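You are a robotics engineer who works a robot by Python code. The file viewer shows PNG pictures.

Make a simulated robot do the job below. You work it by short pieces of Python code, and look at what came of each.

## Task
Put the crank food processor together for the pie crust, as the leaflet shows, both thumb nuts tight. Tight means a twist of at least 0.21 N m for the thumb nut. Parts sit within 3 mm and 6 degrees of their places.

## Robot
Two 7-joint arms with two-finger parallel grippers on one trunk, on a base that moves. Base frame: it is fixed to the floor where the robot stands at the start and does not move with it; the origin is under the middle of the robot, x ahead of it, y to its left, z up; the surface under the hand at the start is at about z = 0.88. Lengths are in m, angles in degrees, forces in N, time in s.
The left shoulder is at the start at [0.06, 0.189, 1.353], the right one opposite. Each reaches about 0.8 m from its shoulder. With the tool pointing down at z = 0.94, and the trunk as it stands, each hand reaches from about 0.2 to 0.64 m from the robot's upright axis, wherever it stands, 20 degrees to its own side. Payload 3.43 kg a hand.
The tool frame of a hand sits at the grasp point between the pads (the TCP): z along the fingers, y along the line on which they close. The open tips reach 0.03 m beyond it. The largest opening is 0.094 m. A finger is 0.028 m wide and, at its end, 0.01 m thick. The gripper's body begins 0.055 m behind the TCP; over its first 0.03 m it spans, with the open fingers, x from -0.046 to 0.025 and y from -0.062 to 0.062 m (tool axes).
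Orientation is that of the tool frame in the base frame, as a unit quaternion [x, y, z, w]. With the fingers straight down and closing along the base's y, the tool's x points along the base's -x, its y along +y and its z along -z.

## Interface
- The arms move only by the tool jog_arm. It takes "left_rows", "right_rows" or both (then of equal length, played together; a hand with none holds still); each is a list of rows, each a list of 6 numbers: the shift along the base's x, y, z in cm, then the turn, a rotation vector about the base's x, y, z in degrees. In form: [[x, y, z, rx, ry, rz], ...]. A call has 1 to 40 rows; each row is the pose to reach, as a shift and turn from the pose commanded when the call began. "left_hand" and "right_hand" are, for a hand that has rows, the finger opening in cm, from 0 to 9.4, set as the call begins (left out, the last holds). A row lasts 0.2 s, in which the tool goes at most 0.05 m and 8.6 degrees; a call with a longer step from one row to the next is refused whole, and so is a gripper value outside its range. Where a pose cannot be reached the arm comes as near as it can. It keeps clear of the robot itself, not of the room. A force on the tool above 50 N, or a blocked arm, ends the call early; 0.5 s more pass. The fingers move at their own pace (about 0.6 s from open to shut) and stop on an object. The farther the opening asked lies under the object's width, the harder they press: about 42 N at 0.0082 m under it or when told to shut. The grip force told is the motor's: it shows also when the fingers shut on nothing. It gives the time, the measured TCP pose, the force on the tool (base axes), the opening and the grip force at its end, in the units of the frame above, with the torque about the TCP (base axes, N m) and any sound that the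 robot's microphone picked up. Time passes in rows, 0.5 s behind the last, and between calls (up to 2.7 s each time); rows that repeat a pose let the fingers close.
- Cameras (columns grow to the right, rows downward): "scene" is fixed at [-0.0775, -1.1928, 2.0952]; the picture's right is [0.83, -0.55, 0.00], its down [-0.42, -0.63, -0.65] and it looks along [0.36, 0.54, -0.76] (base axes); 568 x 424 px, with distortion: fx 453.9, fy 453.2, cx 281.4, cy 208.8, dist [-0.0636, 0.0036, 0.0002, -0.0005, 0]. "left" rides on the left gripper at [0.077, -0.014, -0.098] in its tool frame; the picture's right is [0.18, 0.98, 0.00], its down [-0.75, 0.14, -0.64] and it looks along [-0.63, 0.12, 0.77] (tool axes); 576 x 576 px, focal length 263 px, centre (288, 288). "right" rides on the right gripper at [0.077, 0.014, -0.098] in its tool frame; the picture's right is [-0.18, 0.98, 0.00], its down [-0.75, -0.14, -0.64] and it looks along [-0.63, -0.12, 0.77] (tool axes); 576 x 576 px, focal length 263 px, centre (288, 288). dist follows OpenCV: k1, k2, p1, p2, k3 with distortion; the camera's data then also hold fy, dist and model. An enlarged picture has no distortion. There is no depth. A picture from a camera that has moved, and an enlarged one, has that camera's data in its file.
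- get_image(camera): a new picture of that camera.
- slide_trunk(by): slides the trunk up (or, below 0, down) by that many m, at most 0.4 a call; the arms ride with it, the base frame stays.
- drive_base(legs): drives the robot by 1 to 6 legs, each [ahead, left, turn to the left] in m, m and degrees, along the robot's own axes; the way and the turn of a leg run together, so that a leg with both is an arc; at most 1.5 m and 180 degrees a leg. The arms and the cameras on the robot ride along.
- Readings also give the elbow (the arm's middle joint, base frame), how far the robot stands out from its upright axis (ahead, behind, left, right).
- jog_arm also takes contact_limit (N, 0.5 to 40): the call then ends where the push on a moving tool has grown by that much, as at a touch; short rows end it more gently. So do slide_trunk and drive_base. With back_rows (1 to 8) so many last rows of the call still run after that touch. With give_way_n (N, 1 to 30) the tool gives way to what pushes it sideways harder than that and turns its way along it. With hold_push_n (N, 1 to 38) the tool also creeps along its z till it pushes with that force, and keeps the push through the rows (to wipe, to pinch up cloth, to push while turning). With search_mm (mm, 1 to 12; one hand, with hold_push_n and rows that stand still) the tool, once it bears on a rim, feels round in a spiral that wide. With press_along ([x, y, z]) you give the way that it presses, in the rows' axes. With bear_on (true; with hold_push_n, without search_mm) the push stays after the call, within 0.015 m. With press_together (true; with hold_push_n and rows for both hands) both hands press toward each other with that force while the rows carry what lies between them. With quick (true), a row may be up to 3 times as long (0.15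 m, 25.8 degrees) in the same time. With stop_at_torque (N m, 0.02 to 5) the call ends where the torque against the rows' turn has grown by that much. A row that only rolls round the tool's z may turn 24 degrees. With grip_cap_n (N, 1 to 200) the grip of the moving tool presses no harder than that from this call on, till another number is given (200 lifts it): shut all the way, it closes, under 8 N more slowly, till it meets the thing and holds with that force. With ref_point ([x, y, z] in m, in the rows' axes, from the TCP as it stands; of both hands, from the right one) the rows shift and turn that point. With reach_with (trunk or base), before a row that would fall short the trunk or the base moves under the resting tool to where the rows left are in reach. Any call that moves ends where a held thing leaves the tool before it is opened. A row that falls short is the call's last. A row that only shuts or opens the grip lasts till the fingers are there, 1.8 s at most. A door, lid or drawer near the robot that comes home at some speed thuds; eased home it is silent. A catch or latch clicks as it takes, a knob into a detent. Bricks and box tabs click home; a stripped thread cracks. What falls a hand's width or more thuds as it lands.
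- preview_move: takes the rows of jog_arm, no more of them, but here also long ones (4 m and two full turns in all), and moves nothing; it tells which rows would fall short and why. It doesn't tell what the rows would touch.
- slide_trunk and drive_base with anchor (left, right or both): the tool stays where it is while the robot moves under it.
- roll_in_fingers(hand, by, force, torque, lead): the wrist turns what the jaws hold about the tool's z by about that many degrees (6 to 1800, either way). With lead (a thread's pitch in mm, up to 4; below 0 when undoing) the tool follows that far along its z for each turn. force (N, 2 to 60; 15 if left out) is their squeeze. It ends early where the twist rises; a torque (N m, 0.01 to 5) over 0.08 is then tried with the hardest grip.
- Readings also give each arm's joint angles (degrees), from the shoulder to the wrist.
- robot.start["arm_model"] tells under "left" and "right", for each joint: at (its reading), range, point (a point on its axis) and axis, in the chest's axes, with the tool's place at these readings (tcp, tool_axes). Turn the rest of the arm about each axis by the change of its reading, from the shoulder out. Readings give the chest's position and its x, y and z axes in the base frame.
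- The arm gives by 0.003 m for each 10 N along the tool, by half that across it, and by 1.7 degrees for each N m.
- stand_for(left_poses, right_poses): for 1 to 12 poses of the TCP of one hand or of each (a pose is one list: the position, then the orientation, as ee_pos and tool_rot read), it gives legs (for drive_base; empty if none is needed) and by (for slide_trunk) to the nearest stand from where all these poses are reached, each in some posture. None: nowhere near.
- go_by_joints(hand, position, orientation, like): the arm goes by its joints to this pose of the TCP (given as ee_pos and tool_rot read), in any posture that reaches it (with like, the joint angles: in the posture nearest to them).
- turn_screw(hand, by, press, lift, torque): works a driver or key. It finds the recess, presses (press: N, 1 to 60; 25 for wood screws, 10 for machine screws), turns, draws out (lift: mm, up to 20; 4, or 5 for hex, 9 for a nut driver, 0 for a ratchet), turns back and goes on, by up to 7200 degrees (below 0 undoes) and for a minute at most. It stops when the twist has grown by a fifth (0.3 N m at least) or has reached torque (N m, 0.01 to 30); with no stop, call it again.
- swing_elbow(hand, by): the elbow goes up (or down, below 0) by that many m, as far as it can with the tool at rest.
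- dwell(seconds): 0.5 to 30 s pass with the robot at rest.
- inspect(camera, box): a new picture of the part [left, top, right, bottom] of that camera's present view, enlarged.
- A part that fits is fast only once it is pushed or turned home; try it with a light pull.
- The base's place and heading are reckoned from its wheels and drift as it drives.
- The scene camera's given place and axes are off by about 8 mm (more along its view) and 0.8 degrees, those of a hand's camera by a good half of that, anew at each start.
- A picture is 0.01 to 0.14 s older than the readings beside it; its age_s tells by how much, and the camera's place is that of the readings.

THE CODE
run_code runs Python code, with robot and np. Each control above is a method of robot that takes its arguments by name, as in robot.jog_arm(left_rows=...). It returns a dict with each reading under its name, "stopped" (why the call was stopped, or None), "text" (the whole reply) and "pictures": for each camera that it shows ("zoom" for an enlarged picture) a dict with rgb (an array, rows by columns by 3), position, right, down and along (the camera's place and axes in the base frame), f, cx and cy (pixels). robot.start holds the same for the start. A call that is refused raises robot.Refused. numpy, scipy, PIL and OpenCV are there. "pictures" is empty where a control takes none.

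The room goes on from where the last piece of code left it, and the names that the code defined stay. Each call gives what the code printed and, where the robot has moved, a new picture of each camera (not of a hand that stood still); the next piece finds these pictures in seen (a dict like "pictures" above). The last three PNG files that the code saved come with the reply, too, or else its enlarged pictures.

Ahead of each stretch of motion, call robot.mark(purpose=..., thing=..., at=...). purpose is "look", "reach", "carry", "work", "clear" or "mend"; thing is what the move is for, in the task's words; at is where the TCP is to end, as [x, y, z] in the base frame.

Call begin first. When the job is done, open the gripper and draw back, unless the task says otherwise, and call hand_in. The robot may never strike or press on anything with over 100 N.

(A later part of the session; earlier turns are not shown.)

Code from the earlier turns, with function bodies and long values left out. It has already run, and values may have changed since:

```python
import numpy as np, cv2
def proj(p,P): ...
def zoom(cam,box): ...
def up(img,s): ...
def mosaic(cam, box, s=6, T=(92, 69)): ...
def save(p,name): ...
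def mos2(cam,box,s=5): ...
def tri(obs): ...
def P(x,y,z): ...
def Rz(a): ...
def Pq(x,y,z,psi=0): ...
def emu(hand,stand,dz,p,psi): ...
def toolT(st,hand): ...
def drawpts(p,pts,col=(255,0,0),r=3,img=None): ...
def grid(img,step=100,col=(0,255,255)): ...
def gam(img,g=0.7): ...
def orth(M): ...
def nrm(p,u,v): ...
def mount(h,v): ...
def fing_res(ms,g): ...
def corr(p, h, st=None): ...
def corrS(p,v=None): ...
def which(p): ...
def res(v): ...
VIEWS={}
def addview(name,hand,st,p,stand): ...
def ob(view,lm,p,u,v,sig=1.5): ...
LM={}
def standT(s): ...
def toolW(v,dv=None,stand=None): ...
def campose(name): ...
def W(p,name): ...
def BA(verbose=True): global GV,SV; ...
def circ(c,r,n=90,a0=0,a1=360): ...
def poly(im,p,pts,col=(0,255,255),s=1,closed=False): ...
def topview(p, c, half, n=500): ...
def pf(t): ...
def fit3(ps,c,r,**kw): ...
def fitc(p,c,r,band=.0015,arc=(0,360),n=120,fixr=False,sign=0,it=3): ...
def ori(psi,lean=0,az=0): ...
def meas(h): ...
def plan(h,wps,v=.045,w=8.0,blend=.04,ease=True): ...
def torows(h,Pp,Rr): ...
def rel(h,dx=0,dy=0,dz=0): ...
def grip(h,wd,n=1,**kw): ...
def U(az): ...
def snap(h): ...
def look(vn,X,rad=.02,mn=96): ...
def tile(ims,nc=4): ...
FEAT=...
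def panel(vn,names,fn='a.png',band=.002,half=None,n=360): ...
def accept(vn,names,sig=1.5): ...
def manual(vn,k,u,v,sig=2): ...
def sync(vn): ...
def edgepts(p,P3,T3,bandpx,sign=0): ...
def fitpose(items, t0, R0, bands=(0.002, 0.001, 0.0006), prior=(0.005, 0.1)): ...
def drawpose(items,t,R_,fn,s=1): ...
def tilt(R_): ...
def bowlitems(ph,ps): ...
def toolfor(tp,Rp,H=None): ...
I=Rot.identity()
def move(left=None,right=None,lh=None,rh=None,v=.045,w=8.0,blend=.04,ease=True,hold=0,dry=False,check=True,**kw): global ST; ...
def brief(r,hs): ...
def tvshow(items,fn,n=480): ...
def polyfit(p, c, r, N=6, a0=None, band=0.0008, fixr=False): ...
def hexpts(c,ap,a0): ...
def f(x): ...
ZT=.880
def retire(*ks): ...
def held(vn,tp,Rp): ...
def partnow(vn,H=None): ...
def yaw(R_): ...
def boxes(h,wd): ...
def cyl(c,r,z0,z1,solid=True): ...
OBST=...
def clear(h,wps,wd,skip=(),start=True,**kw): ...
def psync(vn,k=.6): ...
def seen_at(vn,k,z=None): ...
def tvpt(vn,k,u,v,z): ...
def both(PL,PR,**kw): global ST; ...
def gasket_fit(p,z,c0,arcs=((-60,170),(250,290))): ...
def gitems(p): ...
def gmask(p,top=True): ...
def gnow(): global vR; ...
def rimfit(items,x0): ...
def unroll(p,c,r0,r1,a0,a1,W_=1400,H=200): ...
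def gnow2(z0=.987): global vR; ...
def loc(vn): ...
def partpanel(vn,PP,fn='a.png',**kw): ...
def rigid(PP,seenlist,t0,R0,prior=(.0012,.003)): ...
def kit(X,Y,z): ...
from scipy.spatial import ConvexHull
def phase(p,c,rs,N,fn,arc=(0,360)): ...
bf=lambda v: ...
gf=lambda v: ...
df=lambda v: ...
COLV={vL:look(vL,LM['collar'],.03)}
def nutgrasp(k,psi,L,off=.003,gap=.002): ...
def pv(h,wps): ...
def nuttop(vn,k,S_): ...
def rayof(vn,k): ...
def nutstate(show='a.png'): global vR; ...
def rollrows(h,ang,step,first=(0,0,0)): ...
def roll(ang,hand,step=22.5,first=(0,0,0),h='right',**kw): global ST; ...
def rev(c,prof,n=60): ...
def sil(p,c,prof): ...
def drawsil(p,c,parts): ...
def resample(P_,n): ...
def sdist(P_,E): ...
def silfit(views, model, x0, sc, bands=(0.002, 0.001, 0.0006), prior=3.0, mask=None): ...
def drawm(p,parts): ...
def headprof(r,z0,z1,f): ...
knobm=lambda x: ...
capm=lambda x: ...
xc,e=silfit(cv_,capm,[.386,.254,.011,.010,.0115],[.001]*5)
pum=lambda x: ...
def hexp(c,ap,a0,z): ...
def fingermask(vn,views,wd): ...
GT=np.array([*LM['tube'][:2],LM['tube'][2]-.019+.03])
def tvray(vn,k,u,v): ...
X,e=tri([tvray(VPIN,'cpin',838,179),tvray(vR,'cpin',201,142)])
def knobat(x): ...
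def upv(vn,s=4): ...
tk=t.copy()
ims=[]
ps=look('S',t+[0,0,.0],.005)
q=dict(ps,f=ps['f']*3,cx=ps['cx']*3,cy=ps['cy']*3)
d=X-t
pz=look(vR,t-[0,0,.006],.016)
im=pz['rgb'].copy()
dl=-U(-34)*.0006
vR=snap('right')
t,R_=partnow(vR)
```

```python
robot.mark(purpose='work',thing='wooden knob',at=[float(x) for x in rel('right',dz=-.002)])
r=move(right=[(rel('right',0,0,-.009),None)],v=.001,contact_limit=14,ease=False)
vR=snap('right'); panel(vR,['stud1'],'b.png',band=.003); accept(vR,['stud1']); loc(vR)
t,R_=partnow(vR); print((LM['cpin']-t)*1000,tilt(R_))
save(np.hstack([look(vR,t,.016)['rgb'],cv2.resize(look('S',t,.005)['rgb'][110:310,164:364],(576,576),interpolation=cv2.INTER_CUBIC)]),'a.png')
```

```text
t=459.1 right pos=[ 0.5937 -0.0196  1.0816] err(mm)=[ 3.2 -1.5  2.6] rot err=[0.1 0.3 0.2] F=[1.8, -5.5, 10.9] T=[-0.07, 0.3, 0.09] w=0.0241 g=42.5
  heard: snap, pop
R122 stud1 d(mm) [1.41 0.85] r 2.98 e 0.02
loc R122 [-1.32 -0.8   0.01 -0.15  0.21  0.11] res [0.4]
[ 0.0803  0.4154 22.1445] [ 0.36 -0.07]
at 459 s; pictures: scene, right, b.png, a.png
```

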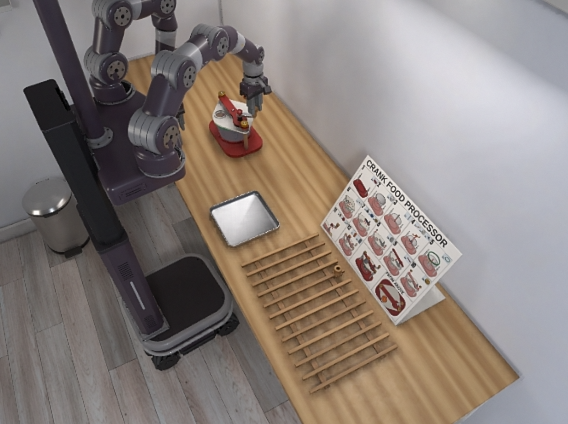

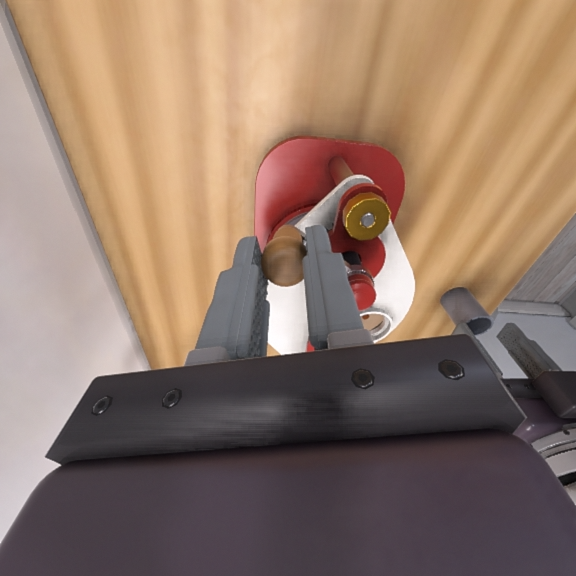

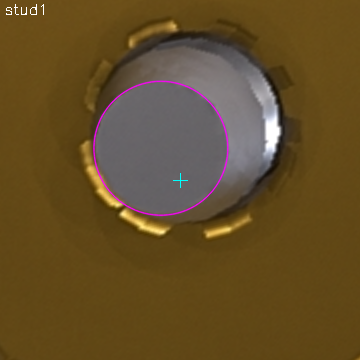

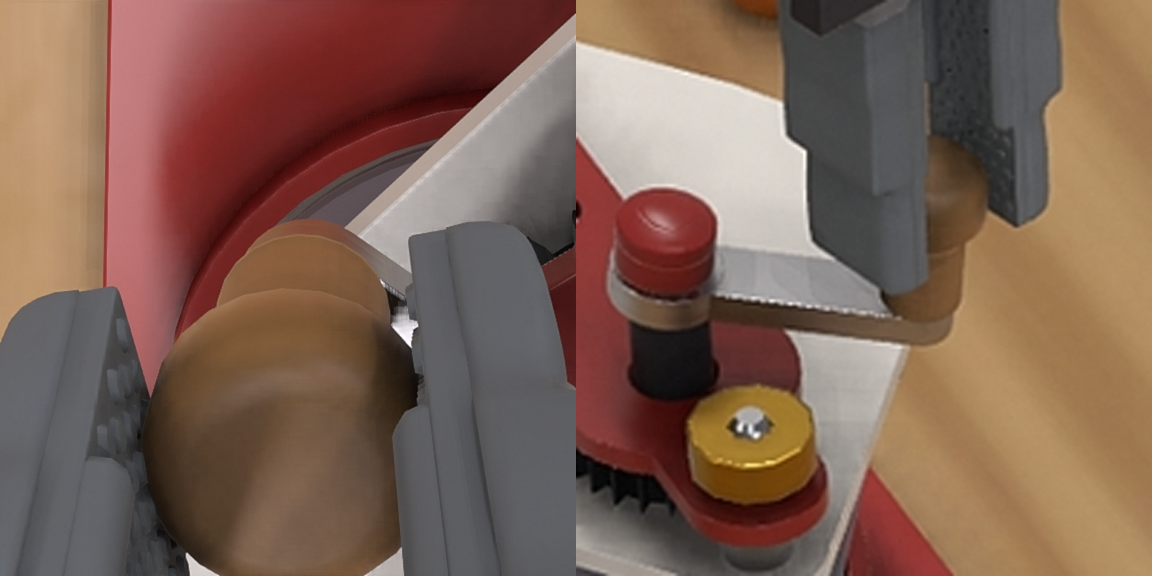

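```python
robot.mark(purpose='mend',thing='crank arm',at=[float(x) for x in rel('right',dz=.0098)])
r=move(right=[(rel('right',0,0,.0098),None)],v=.002)
vR=snap('right'); panel(vR,['stud1'],'b.png',band=.003); accept(vR,['stud1']); loc(vR)
t,R_=partnow(vR); print((LM['cpin']-t)*1000,tilt(R_))
ps=look('S',LM['hex']+[.015,-.01,0],.005); SREF=ps
save(np.hstack([cv2.resize(look(vR,(t+LM['hex'])/2,.045)['rgb'],(700,700)),cv2.resize(ps['rgb'][110:310,184:384],(700,700),interpolation=cv2.INTER_CUBIC)]),'a.png')
```

```text
t=460.8 right pos=[ 0.5918 -0.019   1.087 ] err(mm)=[ 1.3 -0.9 -1.8] rot err=[-0.1 -0.1  0. ] F=[0.5, -2.1, -1.7] T=[-0.18, -0.06, 0.03] w=0.0243 g=42.0
R123 stud1 d(mm) [0.03 0.69] r 2.99 e 0.03
loc R123 [-0.09 -0.54 -0.2  -0.11 -0.02  0.1 ] res [0.2]
[ 0.2226  0.0947 16.9222] [-0.11  0.15]
at 461 s; pictures: scene, right, b.png, a.png
```

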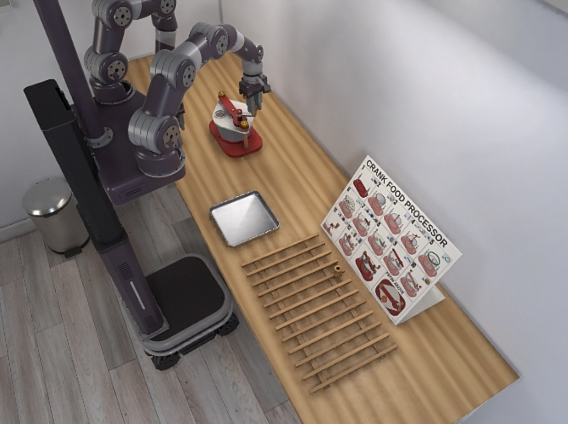

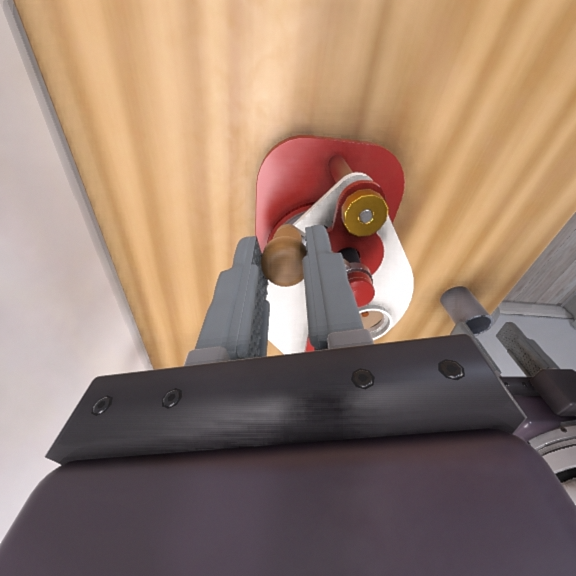

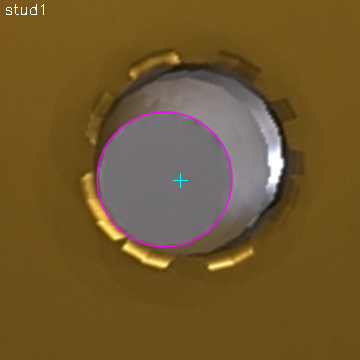

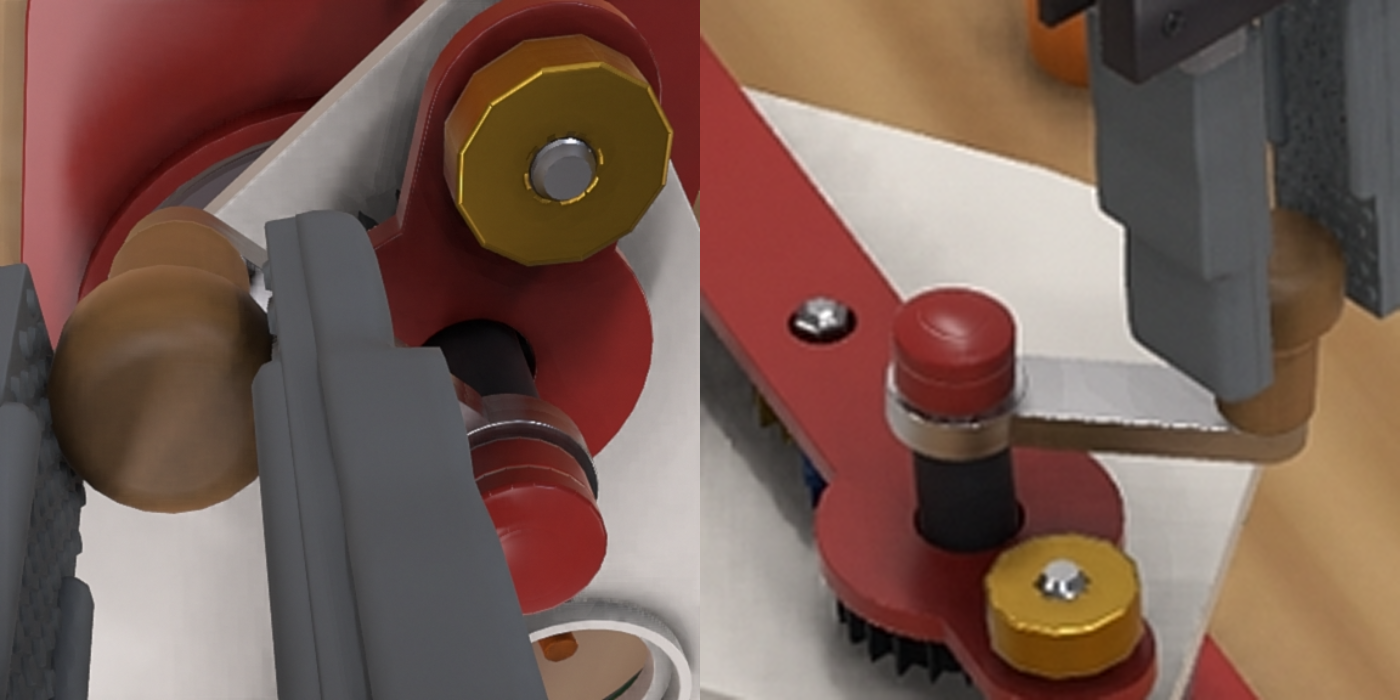

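```python
grip('right',3.6)
vR=snap('right'); panel(vR,['stud1'],'b.png',band=.003); accept(vR,['stud1']); loc(vR)
ps=look('S',LM['hex']+[.015,-.01,0],.005)
pr=look(vR,(t+LM['hex'])/2,.045)
save(np.hstack([cv2.resize(pr['rgb'],(700,700)),cv2.resize(ps['rgb'][110:310,184:384],(700,700),interpolation=cv2.INTER_CUBIC)]),'a.png')
```

```text
t=461.4 right pos=[ 0.5914 -0.0168  1.0879] err(mm)=[ 0.9  1.3 -0.9] rot err=[ 0.1 -0.4 -0.4] F=[0.5, -0.1, -0.2] T=[0.02, -0.02, -0.04] w=0.0362 g=0.1
R124 stud1 d(mm) [0.58 1.37] r 2.98 e 0.03
loc R124 [-0.61 -1.18 -0.23 -0.21  0.09  0.16] res [0.4]
at 461 s; pictures: scene, right, b.png, a.png
```

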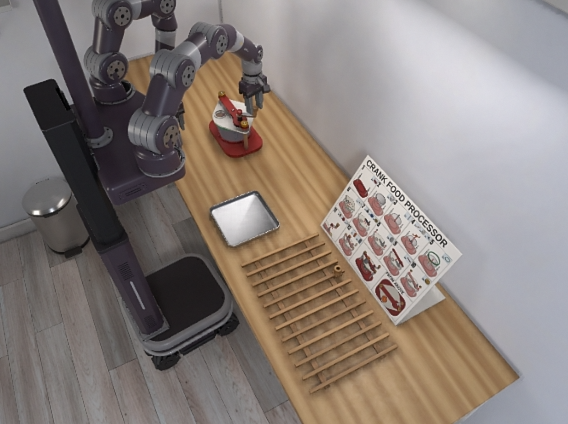

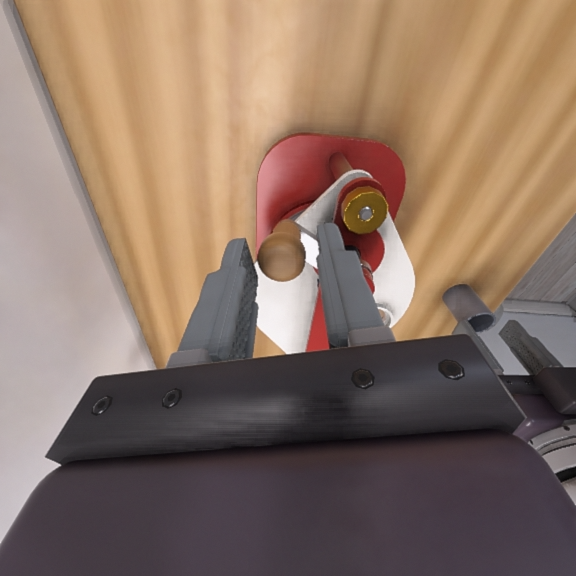

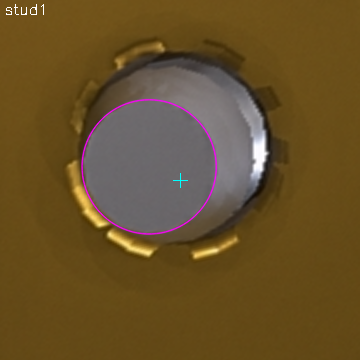

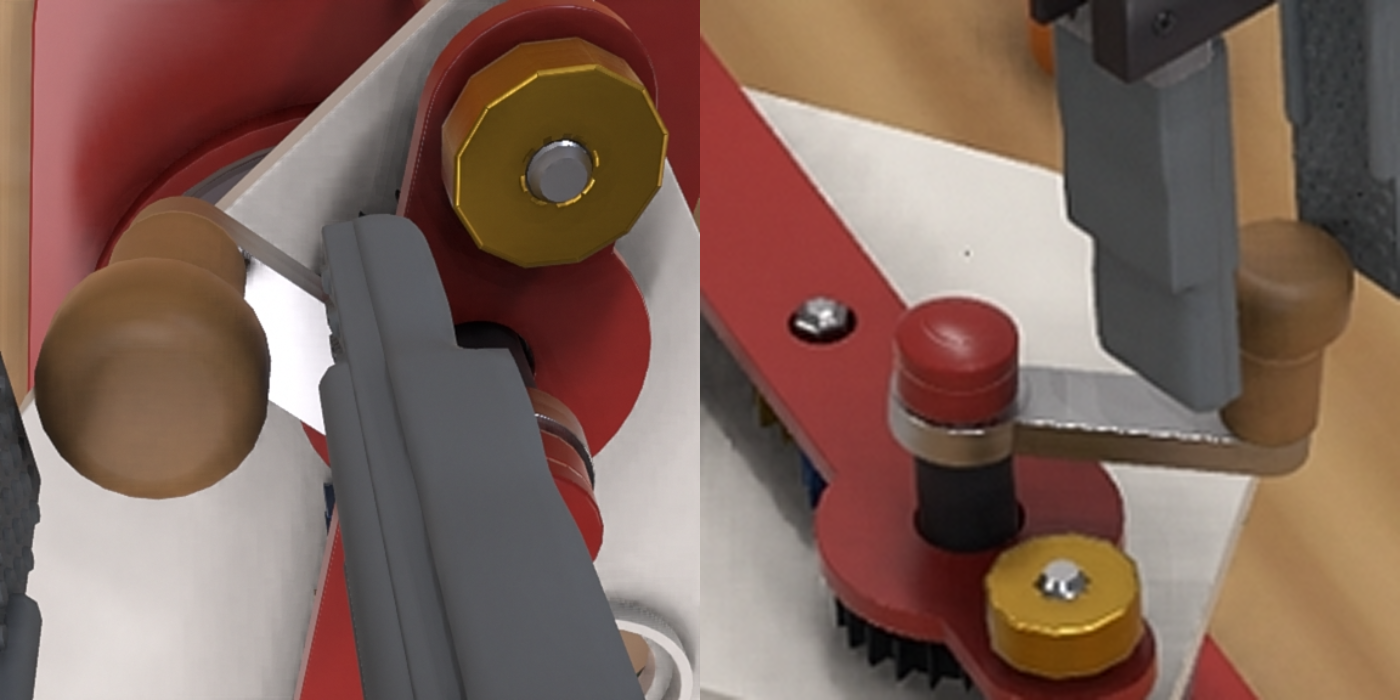

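```python
OBST['knob']=cyl(LM['hex']+U(-34)*.059,.0135,1.035,1.073)
GQ=np.array([*LM['hex'][:2],1.0735]); BR=np.array([.0005,0,-.001])
robot.mark(purpose='mend',thing='red cap',at=[float(x) for x in GQ])
wps=[(rel('right',dz=.028),None,.012),(GQ-BR+[0,0,.042],None,.012),(GQ-BR,None)]
clear('right',wps,.036,skip=('crank',))
move(right=wps,v=.025)
vR=snap('right'); panel(vR,['stud1'],'b.png',band=.003); accept(vR,['stud1']); loc(vR)
pc=look(vR,[*LM['hex'][:2],1.046],.016)
capat=lambda x:[capm([*x[:2],*xc[2:]])[0]+[0,0,x[2]-ZT]]
x_,e=silfit([pc],lambda x:capat([*x,1.0405]),LM['hex'][:2],[.001]*2,bands=(.0015,.0006),mask=fingermask(vR,[pc],.036)); tt,Rm=toolW(VIEWS[vR]); print(x_,e,tt)
save(drawm(pc,capat([*x_,1.0405])),'a.png')
```

```text
clearance {'biggear': (11, 'f2', 0.93), 'cap': (7, 'f2', 0.87), 'knob': (1, 'f2', 0.0), 'post1': (27, 'f1', 0.93), 'nutB': (23, 'f1', 0.93), 'bridge': (34, 'f2', 0.93)}
t=463.3 right pos=[0.5467 0.0137 1.0744] err(mm)=[ 1.6  1.5 -0.1] rot err=[ 0.1 -0.2 -0.5] F=[1.0, 0.6, 0.0] T=[-0.02, 0.05, 0.0] w=0.0362 g=0.0
R125 stud1 d(mm) [0.32 0.98] r 2.98 e 0.02
loc R125 [-0.3  -0.89 -0.19 -0.11  0.05 -0.03] res [0.3]
[0.5451 0.013 ] 0.18270356992297573 [0.5473 0.0122 1.0743]
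at 463 s; pictures: scene, right, b.png, a.png
```

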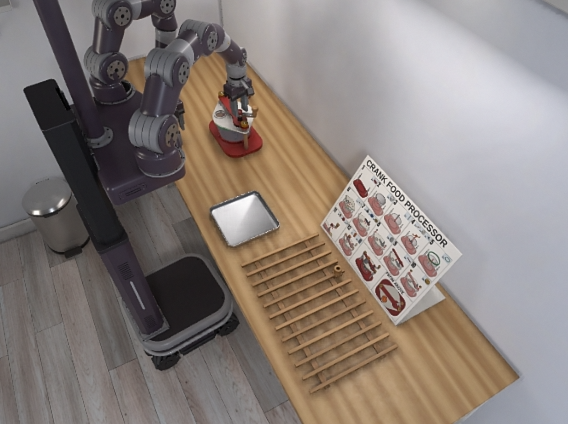

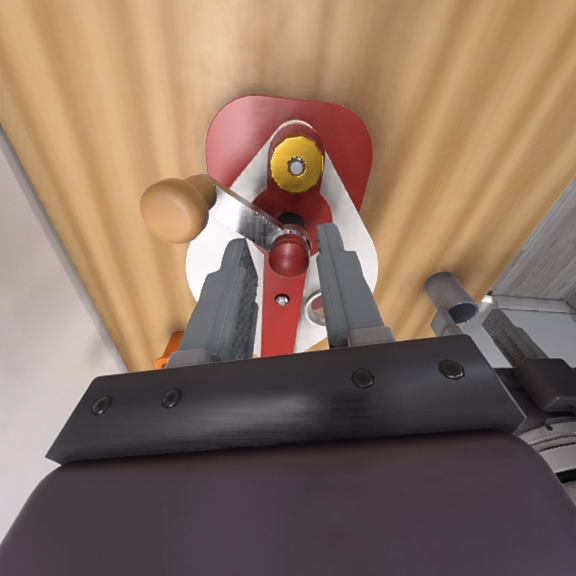

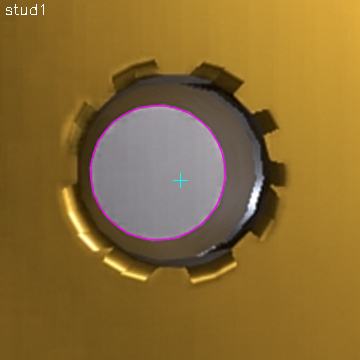

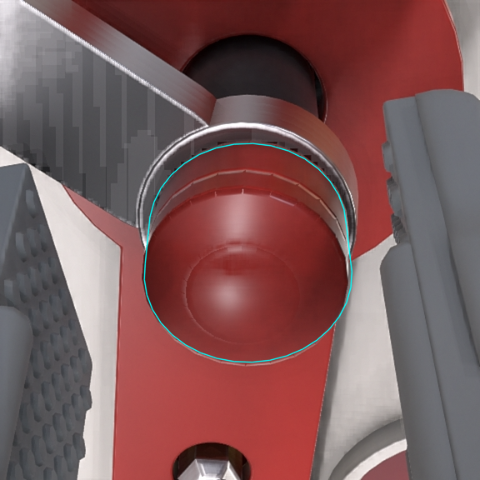

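```python
move(right=[(rel('right',-.0013,.0001,-.0005),None)],v=.002,hold=2,rh=0)
r=move(right=[(rel('right',0,0,-.011),None)],v=.001,contact_limit=20,ease=False)
vR=snap('right'); panel(vR,['stud1'],'b.png',band=.003); accept(vR,['stud1']); loc(vR)
ps=look('S',LM['hex']+[.015,-.01,0],.005)
save(np.hstack([cv2.resize(look(vR,LM['hex']+[.02,-.015,0],.05)['rgb'],(700,700)),cv2.resize(ps['rgb'][110:310,184:384],(700,700),interpolation=cv2.INTER_CUBIC)]),'a.png')
```

```text
t=464.0 right pos=[0.5457 0.0113 1.0735] err(mm)=[ 2.  -1.  -0.5] rot err=[-0.  -0.2 -0.5] F=[1.0, -1.7, -0.1] T=[-0.11, -0.04, -0.05] w=0.0207 g=42.3
  heard: snap
t=466.7 right pos=[0.5454 0.0112 1.0732] err(mm)=[ 1.7 -1.1 -0. ] rot err=[-0.  -0.3 -0.5] F=[-0.4, -1.0, 2.8] T=[-0.1, -0.1, 0.01] w=0.0207 g=41.8
  stopped in row 11 (right hand): the force on the tool changed by as much as was asked; the commanded pose now lies on the row's line, as far along as the tool got
R126 stud1 d(mm) [-0.64  0.76] r 2.98 e 0.02
loc R126 [ 0.6  -0.67 -0.18 -0.08 -0.1   0.1 ] res [0.3]
at 467 s; pictures: scene, right, b.png, a.png
```

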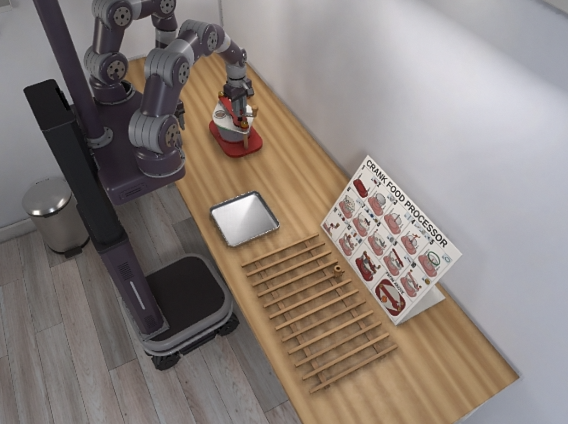

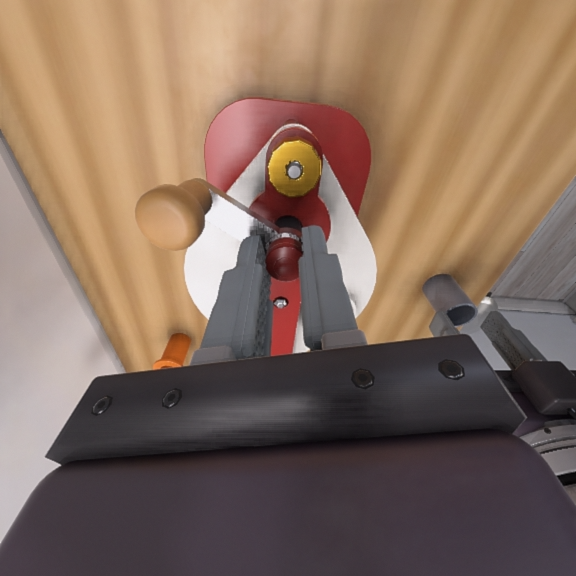

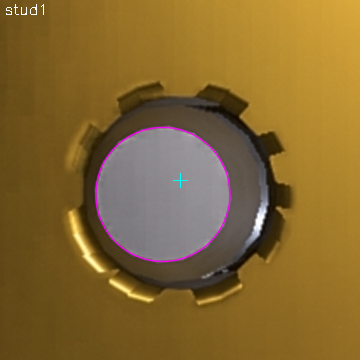

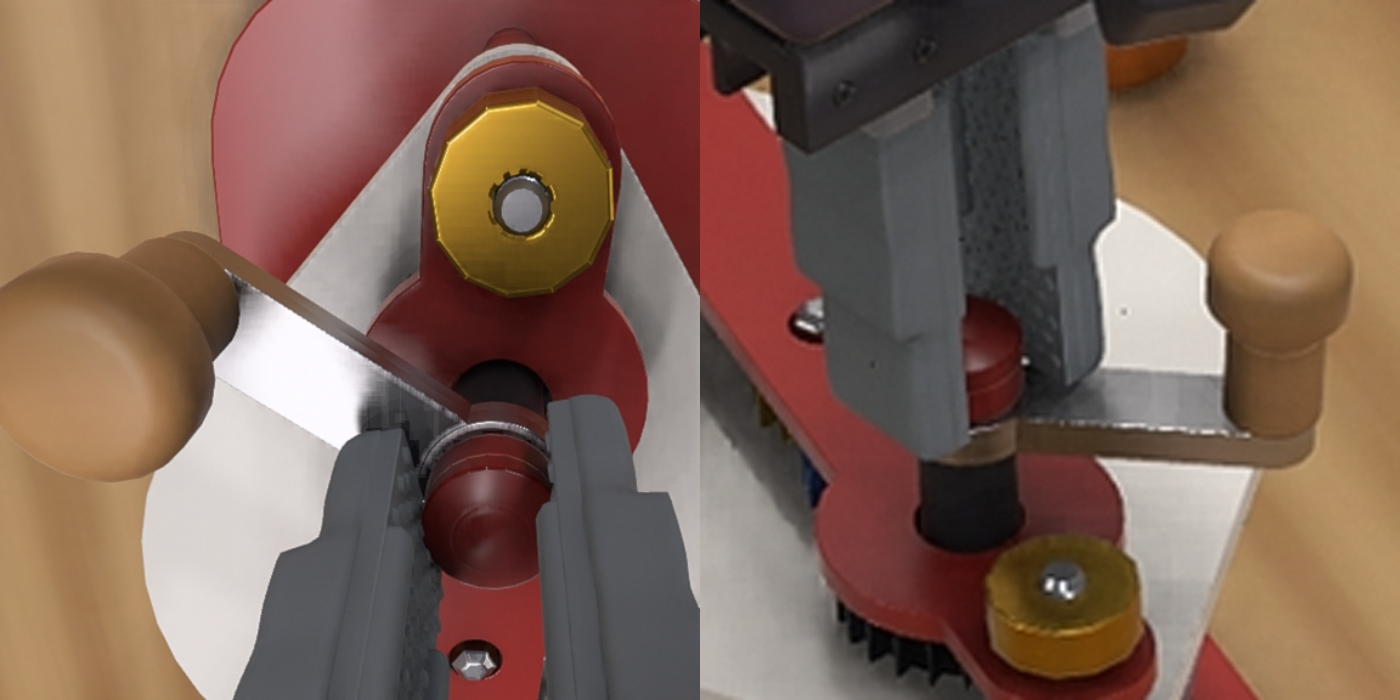

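```python
robot.mark(purpose='clear',thing='red cap',at=[.46,-.16,1.14])
grip('right',3.6)
vR=snap('right'); panel(vR,['stud1','bc'],'b.png',band=.003); accept(vR,['stud1','bc']); loc(vR)
KV2=[look(vR,LM['hex']+U(-34)*.057+[0,0,.008],.03)]
wps=[(rel('right',dz=.045),None,.02),(np.array([.46,-.16,1.14]),ori(78,15,78))]
clear('right',wps,.036,skip=('crank','cap','biggear'))
move(right=wps)
vR=snap('right'); save(VIEWS[vR]['pic'],'h.png'); panel(vR,['stud1','bc','stud2','tube','collar'],'b.png',band=.004)
vL=snap('left'); panel(vL,['tube','bc'],'a.png',band=.004)
```

```text
t=467.3 right pos=[0.5443 0.013  1.0714] err(mm)=[ 0.5  0.7 -1.8] rot err=[-0.1 -0.4 -0.4] F=[0.3, 0.4, 0.6] T=[-0.01, -0.01, 0.0] w=0.0358 g=0.0
R127 stud1 d(mm) [0.15 1.21] r 2.99 e 0.02
R127 bc d(mm) [-0.    1.18] r 6.36 e 0.03
loc R127 [-0.09 -1.12 -0.1  -0.06 -0.04 -0.29] res [0.4 0.4]
clearance {'post1': (32, 'f1', 0.0), 'nutB': (29, 'f1', 0.0), 'knob': (13, 'F2', 0.0)}
t=469.3 right pos=[ 0.461  -0.1592  1.1403] err(mm)=[1.  0.8 0.3] rot err=[ 0.  -0.  -0.3] F=[-0.2, 0.2, 0.5] T=[-0.03, -0.01, -0.03] w=0.0358 g=0.0
R128 stud1 d(mm) [0.13 1.53] r 2.99 e 0.05
R128 bc d(mm) [-0.29  0.58] r 6.29 e 0.06
R128 stud2 d(mm) [-0.62  0.56] r 2.99 e 0.08
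R128 tube d(mm) [0.31 1.86] r 20.92 e 0.08
R128 collar d(mm) [ 0.23 -2.85] r 23.62 e 0.06
L129 tube d(mm) [-0.69  1.48] r 20.92 e 0.04
L129 bc d(mm) [-1.98  1.81] r 6.34 e 0.05
at 469 s; pictures: scene, right, h.png, b.png, a.png
```

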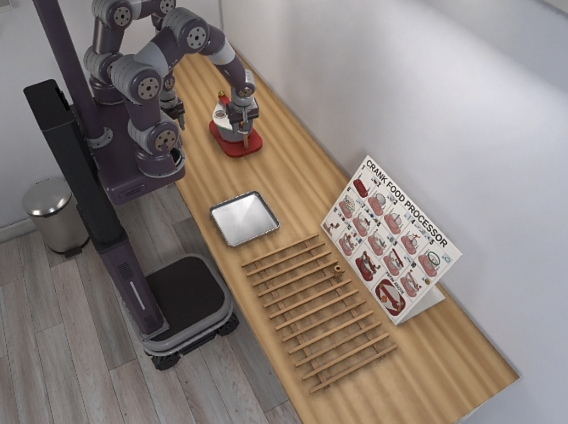

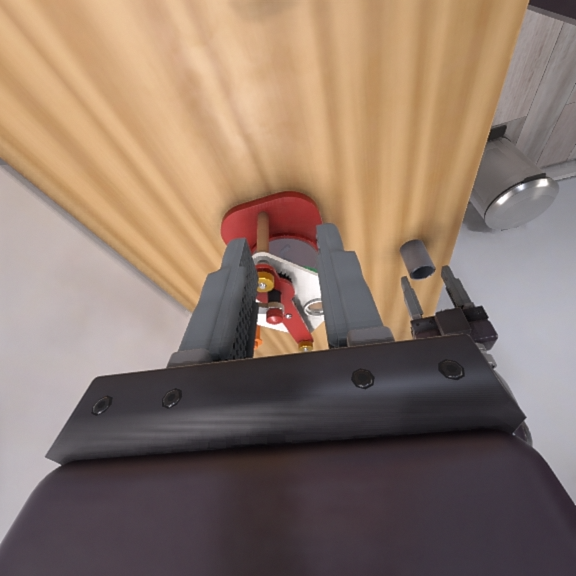

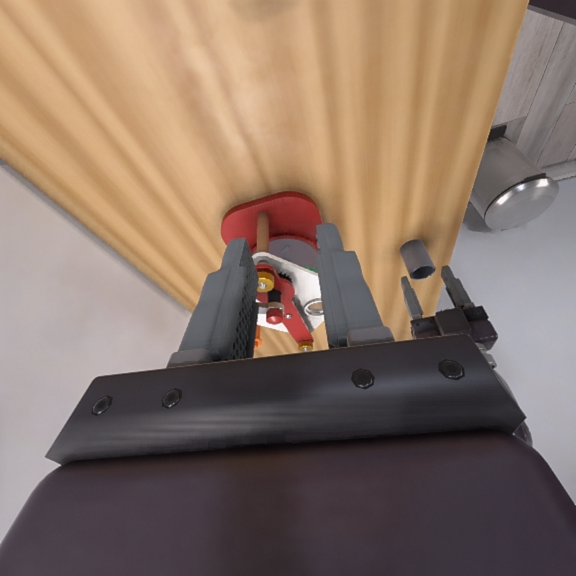

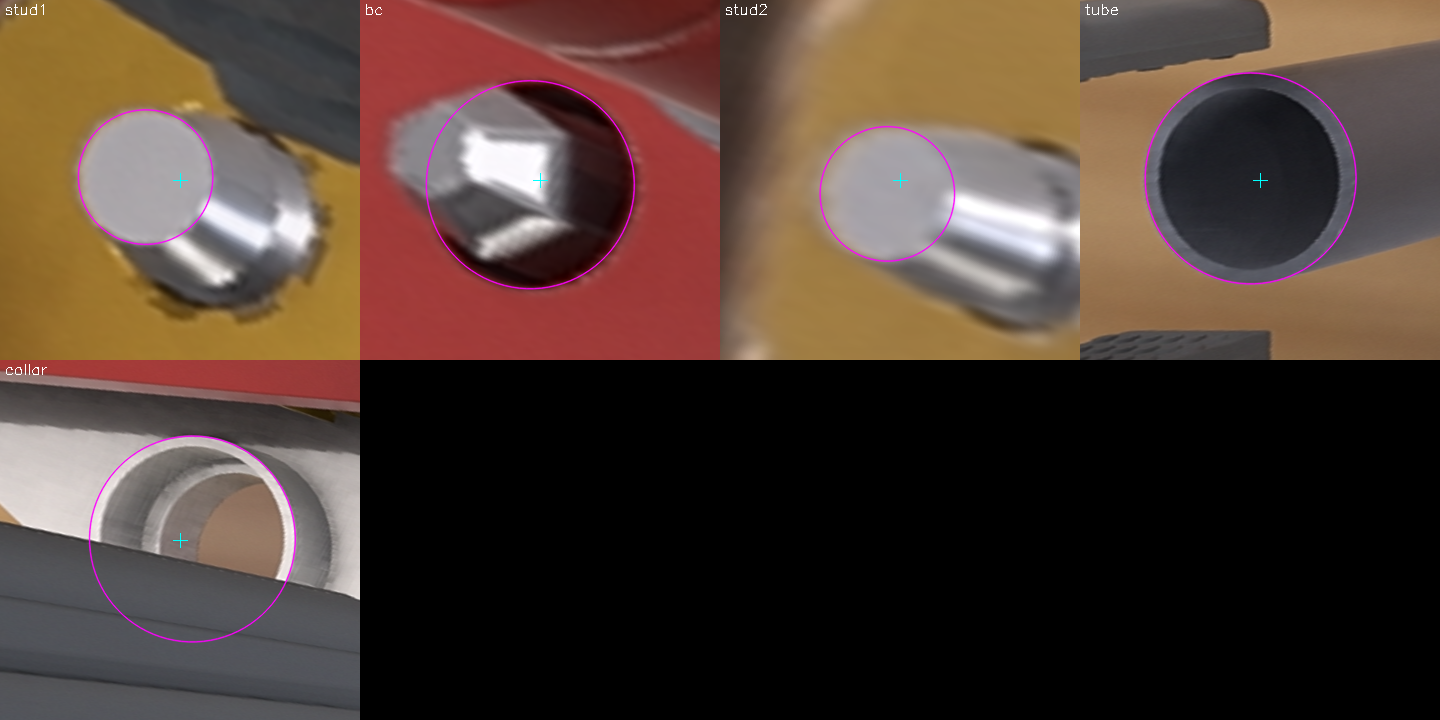

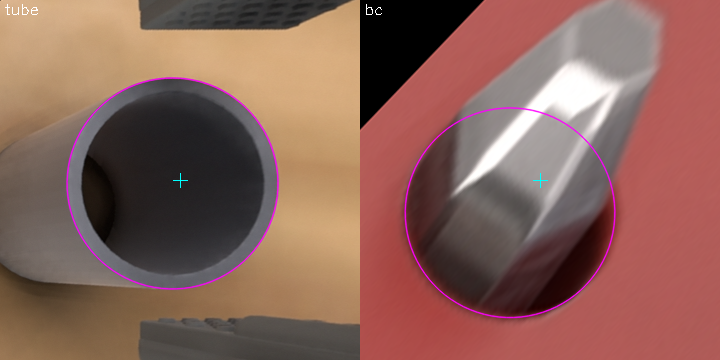

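```python
accept(vR,['stud1','stud2','tube','bc']); loc(vR); accept(vL,['tube']); accept(vL,['bc'],4); loc(vL)
COLV[vR]=look(vR,LM['collar'],.03)
c0=np.array([.5061,.1020,.997]); obs=[]
for k,arc in (('L110',(0,360)),('L84',(0,360)),(vR,(-85,85))):
    p=W(COLV[k],k); cc,rr,ee=fitc(p,c0,.0215,band=.001,arc=arc); print(k,cc,rr,ee); u,v=proj(p,cc)[0]; obs.append((p,u,v))
X,e=tri(obs); print(X,e); ims=[]
for k in ('L110','L84',vR):
    p=W(COLV[k],k); tv=topview(p,X,.03,480); poly(tv['rgb'],tv,circ(X,.0236),(255,0,255)); poly(tv['rgb'],tv,circ(X,.0215),(255,0,255)); ims.append(tv['rgb'])
save(tile(ims),'a.png')
save(np.hstack([gam(up(look(vL,kit(.03,-.02,1.0),.06)['rgb'],1.4),.8),gam(up(look(vL,kit(0,-.02,.95),.07)['rgb'],1.4),.8)]),'b.png')
```

```text
loc R128 [ 0.02 -1.17  0.02 -0.11 -0.11  0.14] res [0.8 1.1 1.3 0.8]
loc L129 [ 0.6  -1.06  0.51 -0.14  0.13  0.27] res [0.6 0.4]
L110 [0.5073 0.1021 0.997 ] 0.021540229290606113 3.9836696381290865e-05
L84 [0.5075 0.1024 0.997 ] 0.021513085980526838 4.16965499470158e-05
R128 [0.5071 0.102  0.997 ] 0.021322524082885798 6.0641184409879895e-05
[0.5074 0.1023 0.9968] [np.float64(0.1), np.float64(0.2), np.float64(0.2)]
at 469 s; pictures: a.png, b.png
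```

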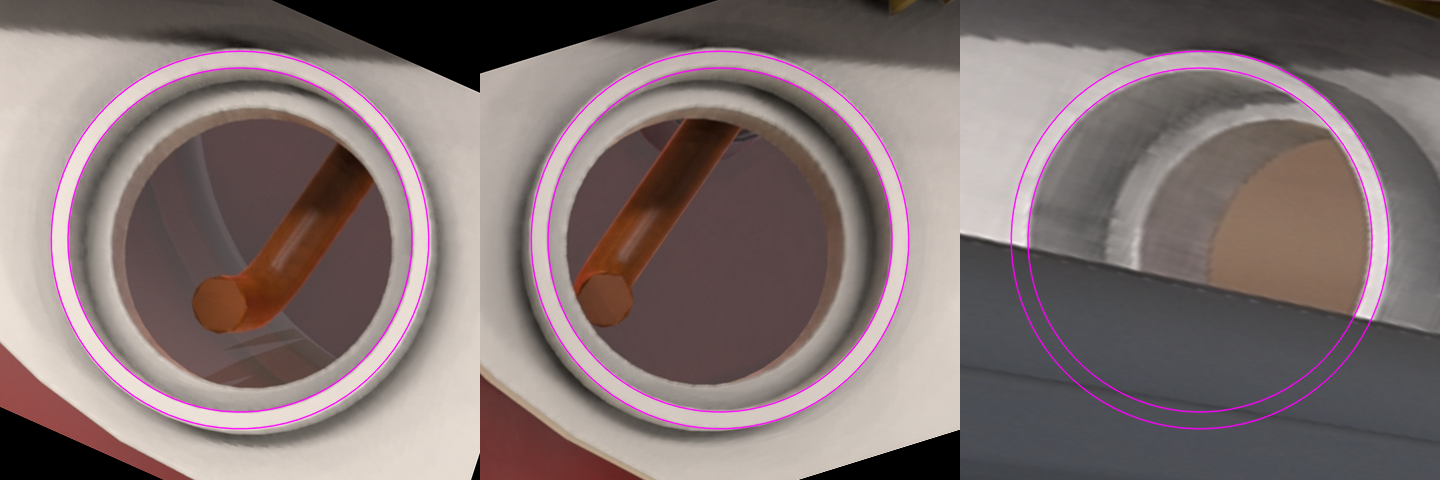

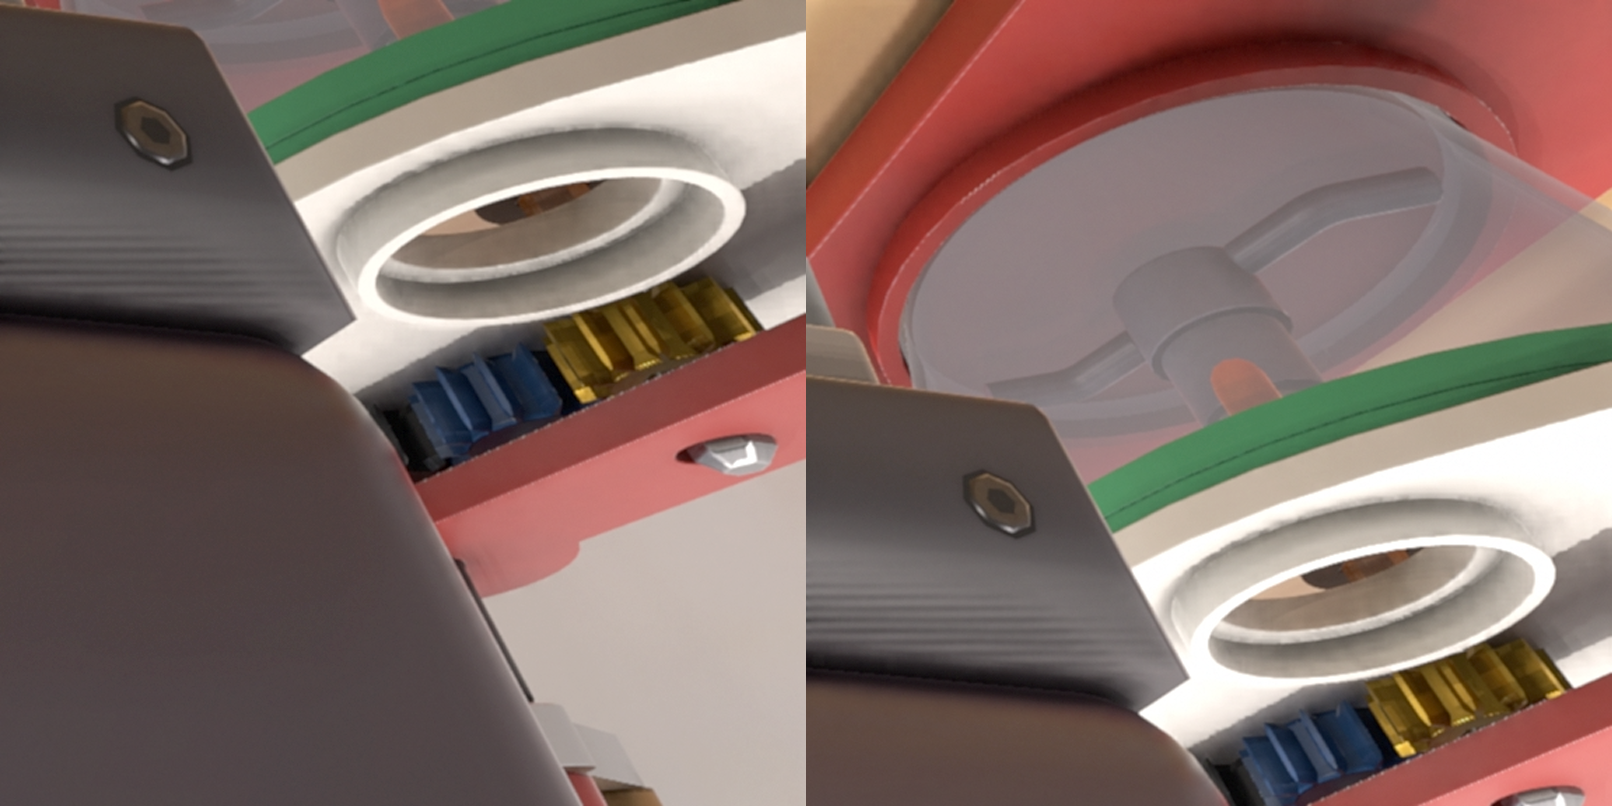

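```python
retire('collar'); LM['collar']=X.copy(); FEAT['collar']=.0215
tt,Rm=toolW(VIEWS[vL]); d=GT-tt; print(d)
robot.mark(purpose='reach',thing='grey feed tube',at=[float(x) for x in GT])
move(left=[(rel('left',d[0]*.6,d[1]*.6,d[2]+.0005),None)],v=.014,contact_limit=6)
grip('left',0,2)
vL=snap('left'); save(VIEWS[vL]['pic'],'h.png'); panel(vL,['tube'],'a.png',band=.003)
cs=seen_at(vL,'tube'); TH=LM['tube'][2]-ZT; HELD=held(vL,cs,I); print(cs,HELD[0])
tubem=lambda x:[rev(x[:2],[(.021,0),(.021,TH)],48)]
pt=look(vL,cs-[0,0,.025],.04); save(drawm(pt,tubem(cs)),'b.png')
```

```text
[-0.0004  0.0019 -0.0288]
t=471.6 left pos=[0.333  0.1647 0.95  ] err(mm)=[-0.2 -0.5 -0.9] rot err=[-0.2 -0.2 -0. ] F=[-0.3, 0.0, 0.0] T=[0.01, 0.0, -0.02] w=0.0524 g=0.1
t=472.6 left pos=[0.3332 0.1651 0.9501] err(mm)=[-0.  -0.1 -0.8] rot err=[-0.2  0.2 -0. ] F=[0.0, 0.3, -0.3] T=[0.02, 0.0, -0.01] w=0.041 g=42.4
L130 tube d(mm) [-0.31  0.81] r 21.03 e 0.04
[0.3332 0.1648 0.9383] [-0.0003  0.0001  0.0113]
at 473 s; pictures: scene, left, h.png, a.png, b.png
```

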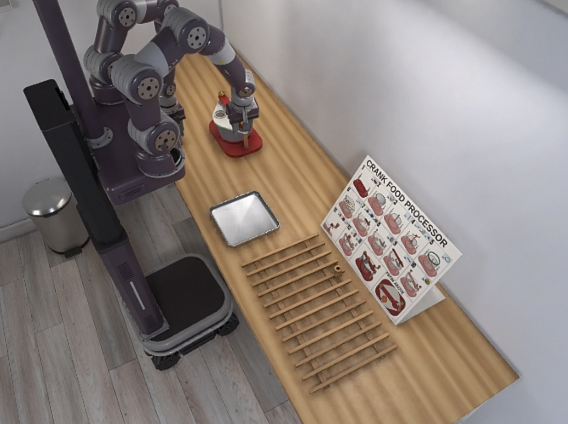

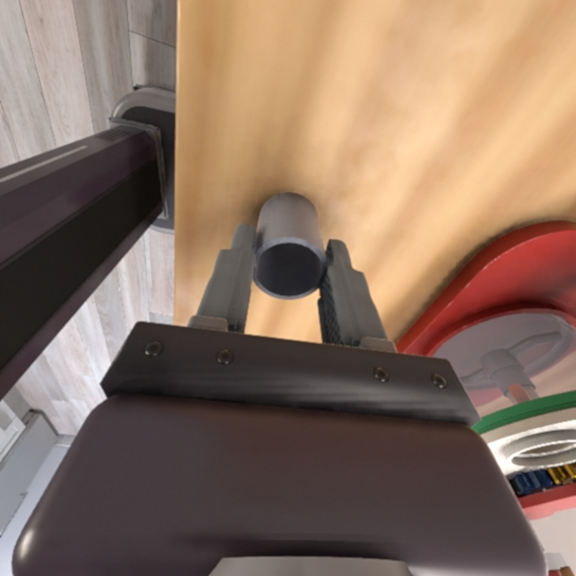

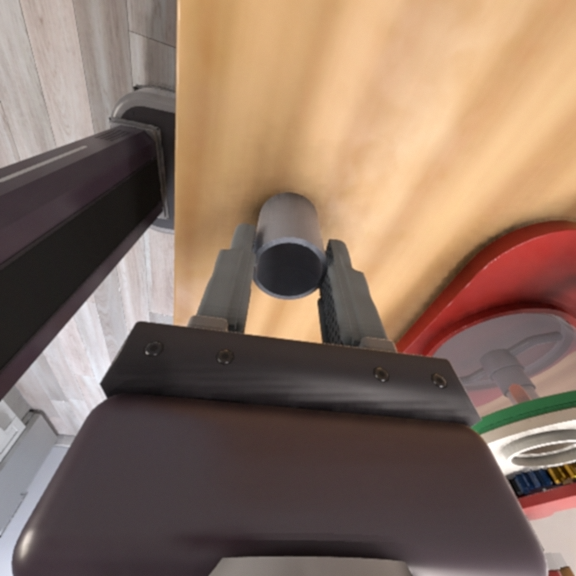

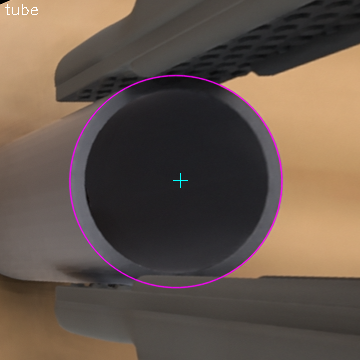

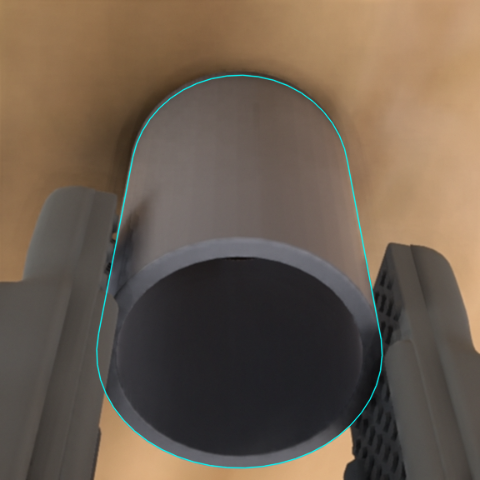

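```python
retire('tube'); LM.pop('tube'); OBST.pop('tube')
tp,Rt=toolfor(LM['collar']+[0,0,TH+.010],I); print(tp,tilt(Rt))
robot.mark(purpose='carry',thing='grey feed tube',at=[float(tp[0]),float(tp[1]),float(tp[2]-.016)])
BL=np.array([0,-.0005,-.001]); wps=[(rel('left',dz=.15),None,.05),(tp-BL+[0,0,.024],Rt,.02),(tp-BL,Rt)]
clear('left',wps,.042); move(left=wps)
vL=snap('left'); vR=snap('right'); save(np.hstack([VIEWS[vL]['pic']['rgb'],VIEWS[vR]['pic']['rgb']]),'h.png')
t,R_=partnow(vL); LM['_t']=t; FEAT['_t']=.021
panel(vL,['_t','stud2','bc','stud1','collar'],'a.png',band=.003)
panel(vR,['stud1','bc','stud2'],'b.png',band=.003)
```

```text
[0.5073 0.1026 1.0763] [-0.15 -0.22]
clearance {}
t=474.8 left pos=[0.5076 0.0998 1.0754] err(mm)=[ 0.3 -3.3 -1.9] rot err=[-0.1 -0.1  0.1] F=[0.1, 0.4, -0.4] T=[0.03, 0.0, 0.03] w=0.041 g=42.4
L131 _t d(mm) [ 0.06 -0.05] r 21.07 e 0.07
L131 stud2 d(mm) [-1.26  0.54] r 3.0 e 0.02
L131 bc d(mm) [-2.89  2.81] r 5.9 e 0.09
L131 stud1 d(mm) [-2.28 -0.21] r 2.9 e 0.11
L131 collar d(mm) [-1.24  0.05] r 21.62 e 0.04
R132 stud1 d(mm) [-0.43  1.6 ] r 2.99 e 0.0
R132 bc d(mm) [-0.82  0.96] r 6.27 e 0.06
R132 stud2 d(mm) [-0.93  1.99] r 2.89 e 0.17
at 475 s; pictures: scene, left, h.png, a.png, b.png
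```

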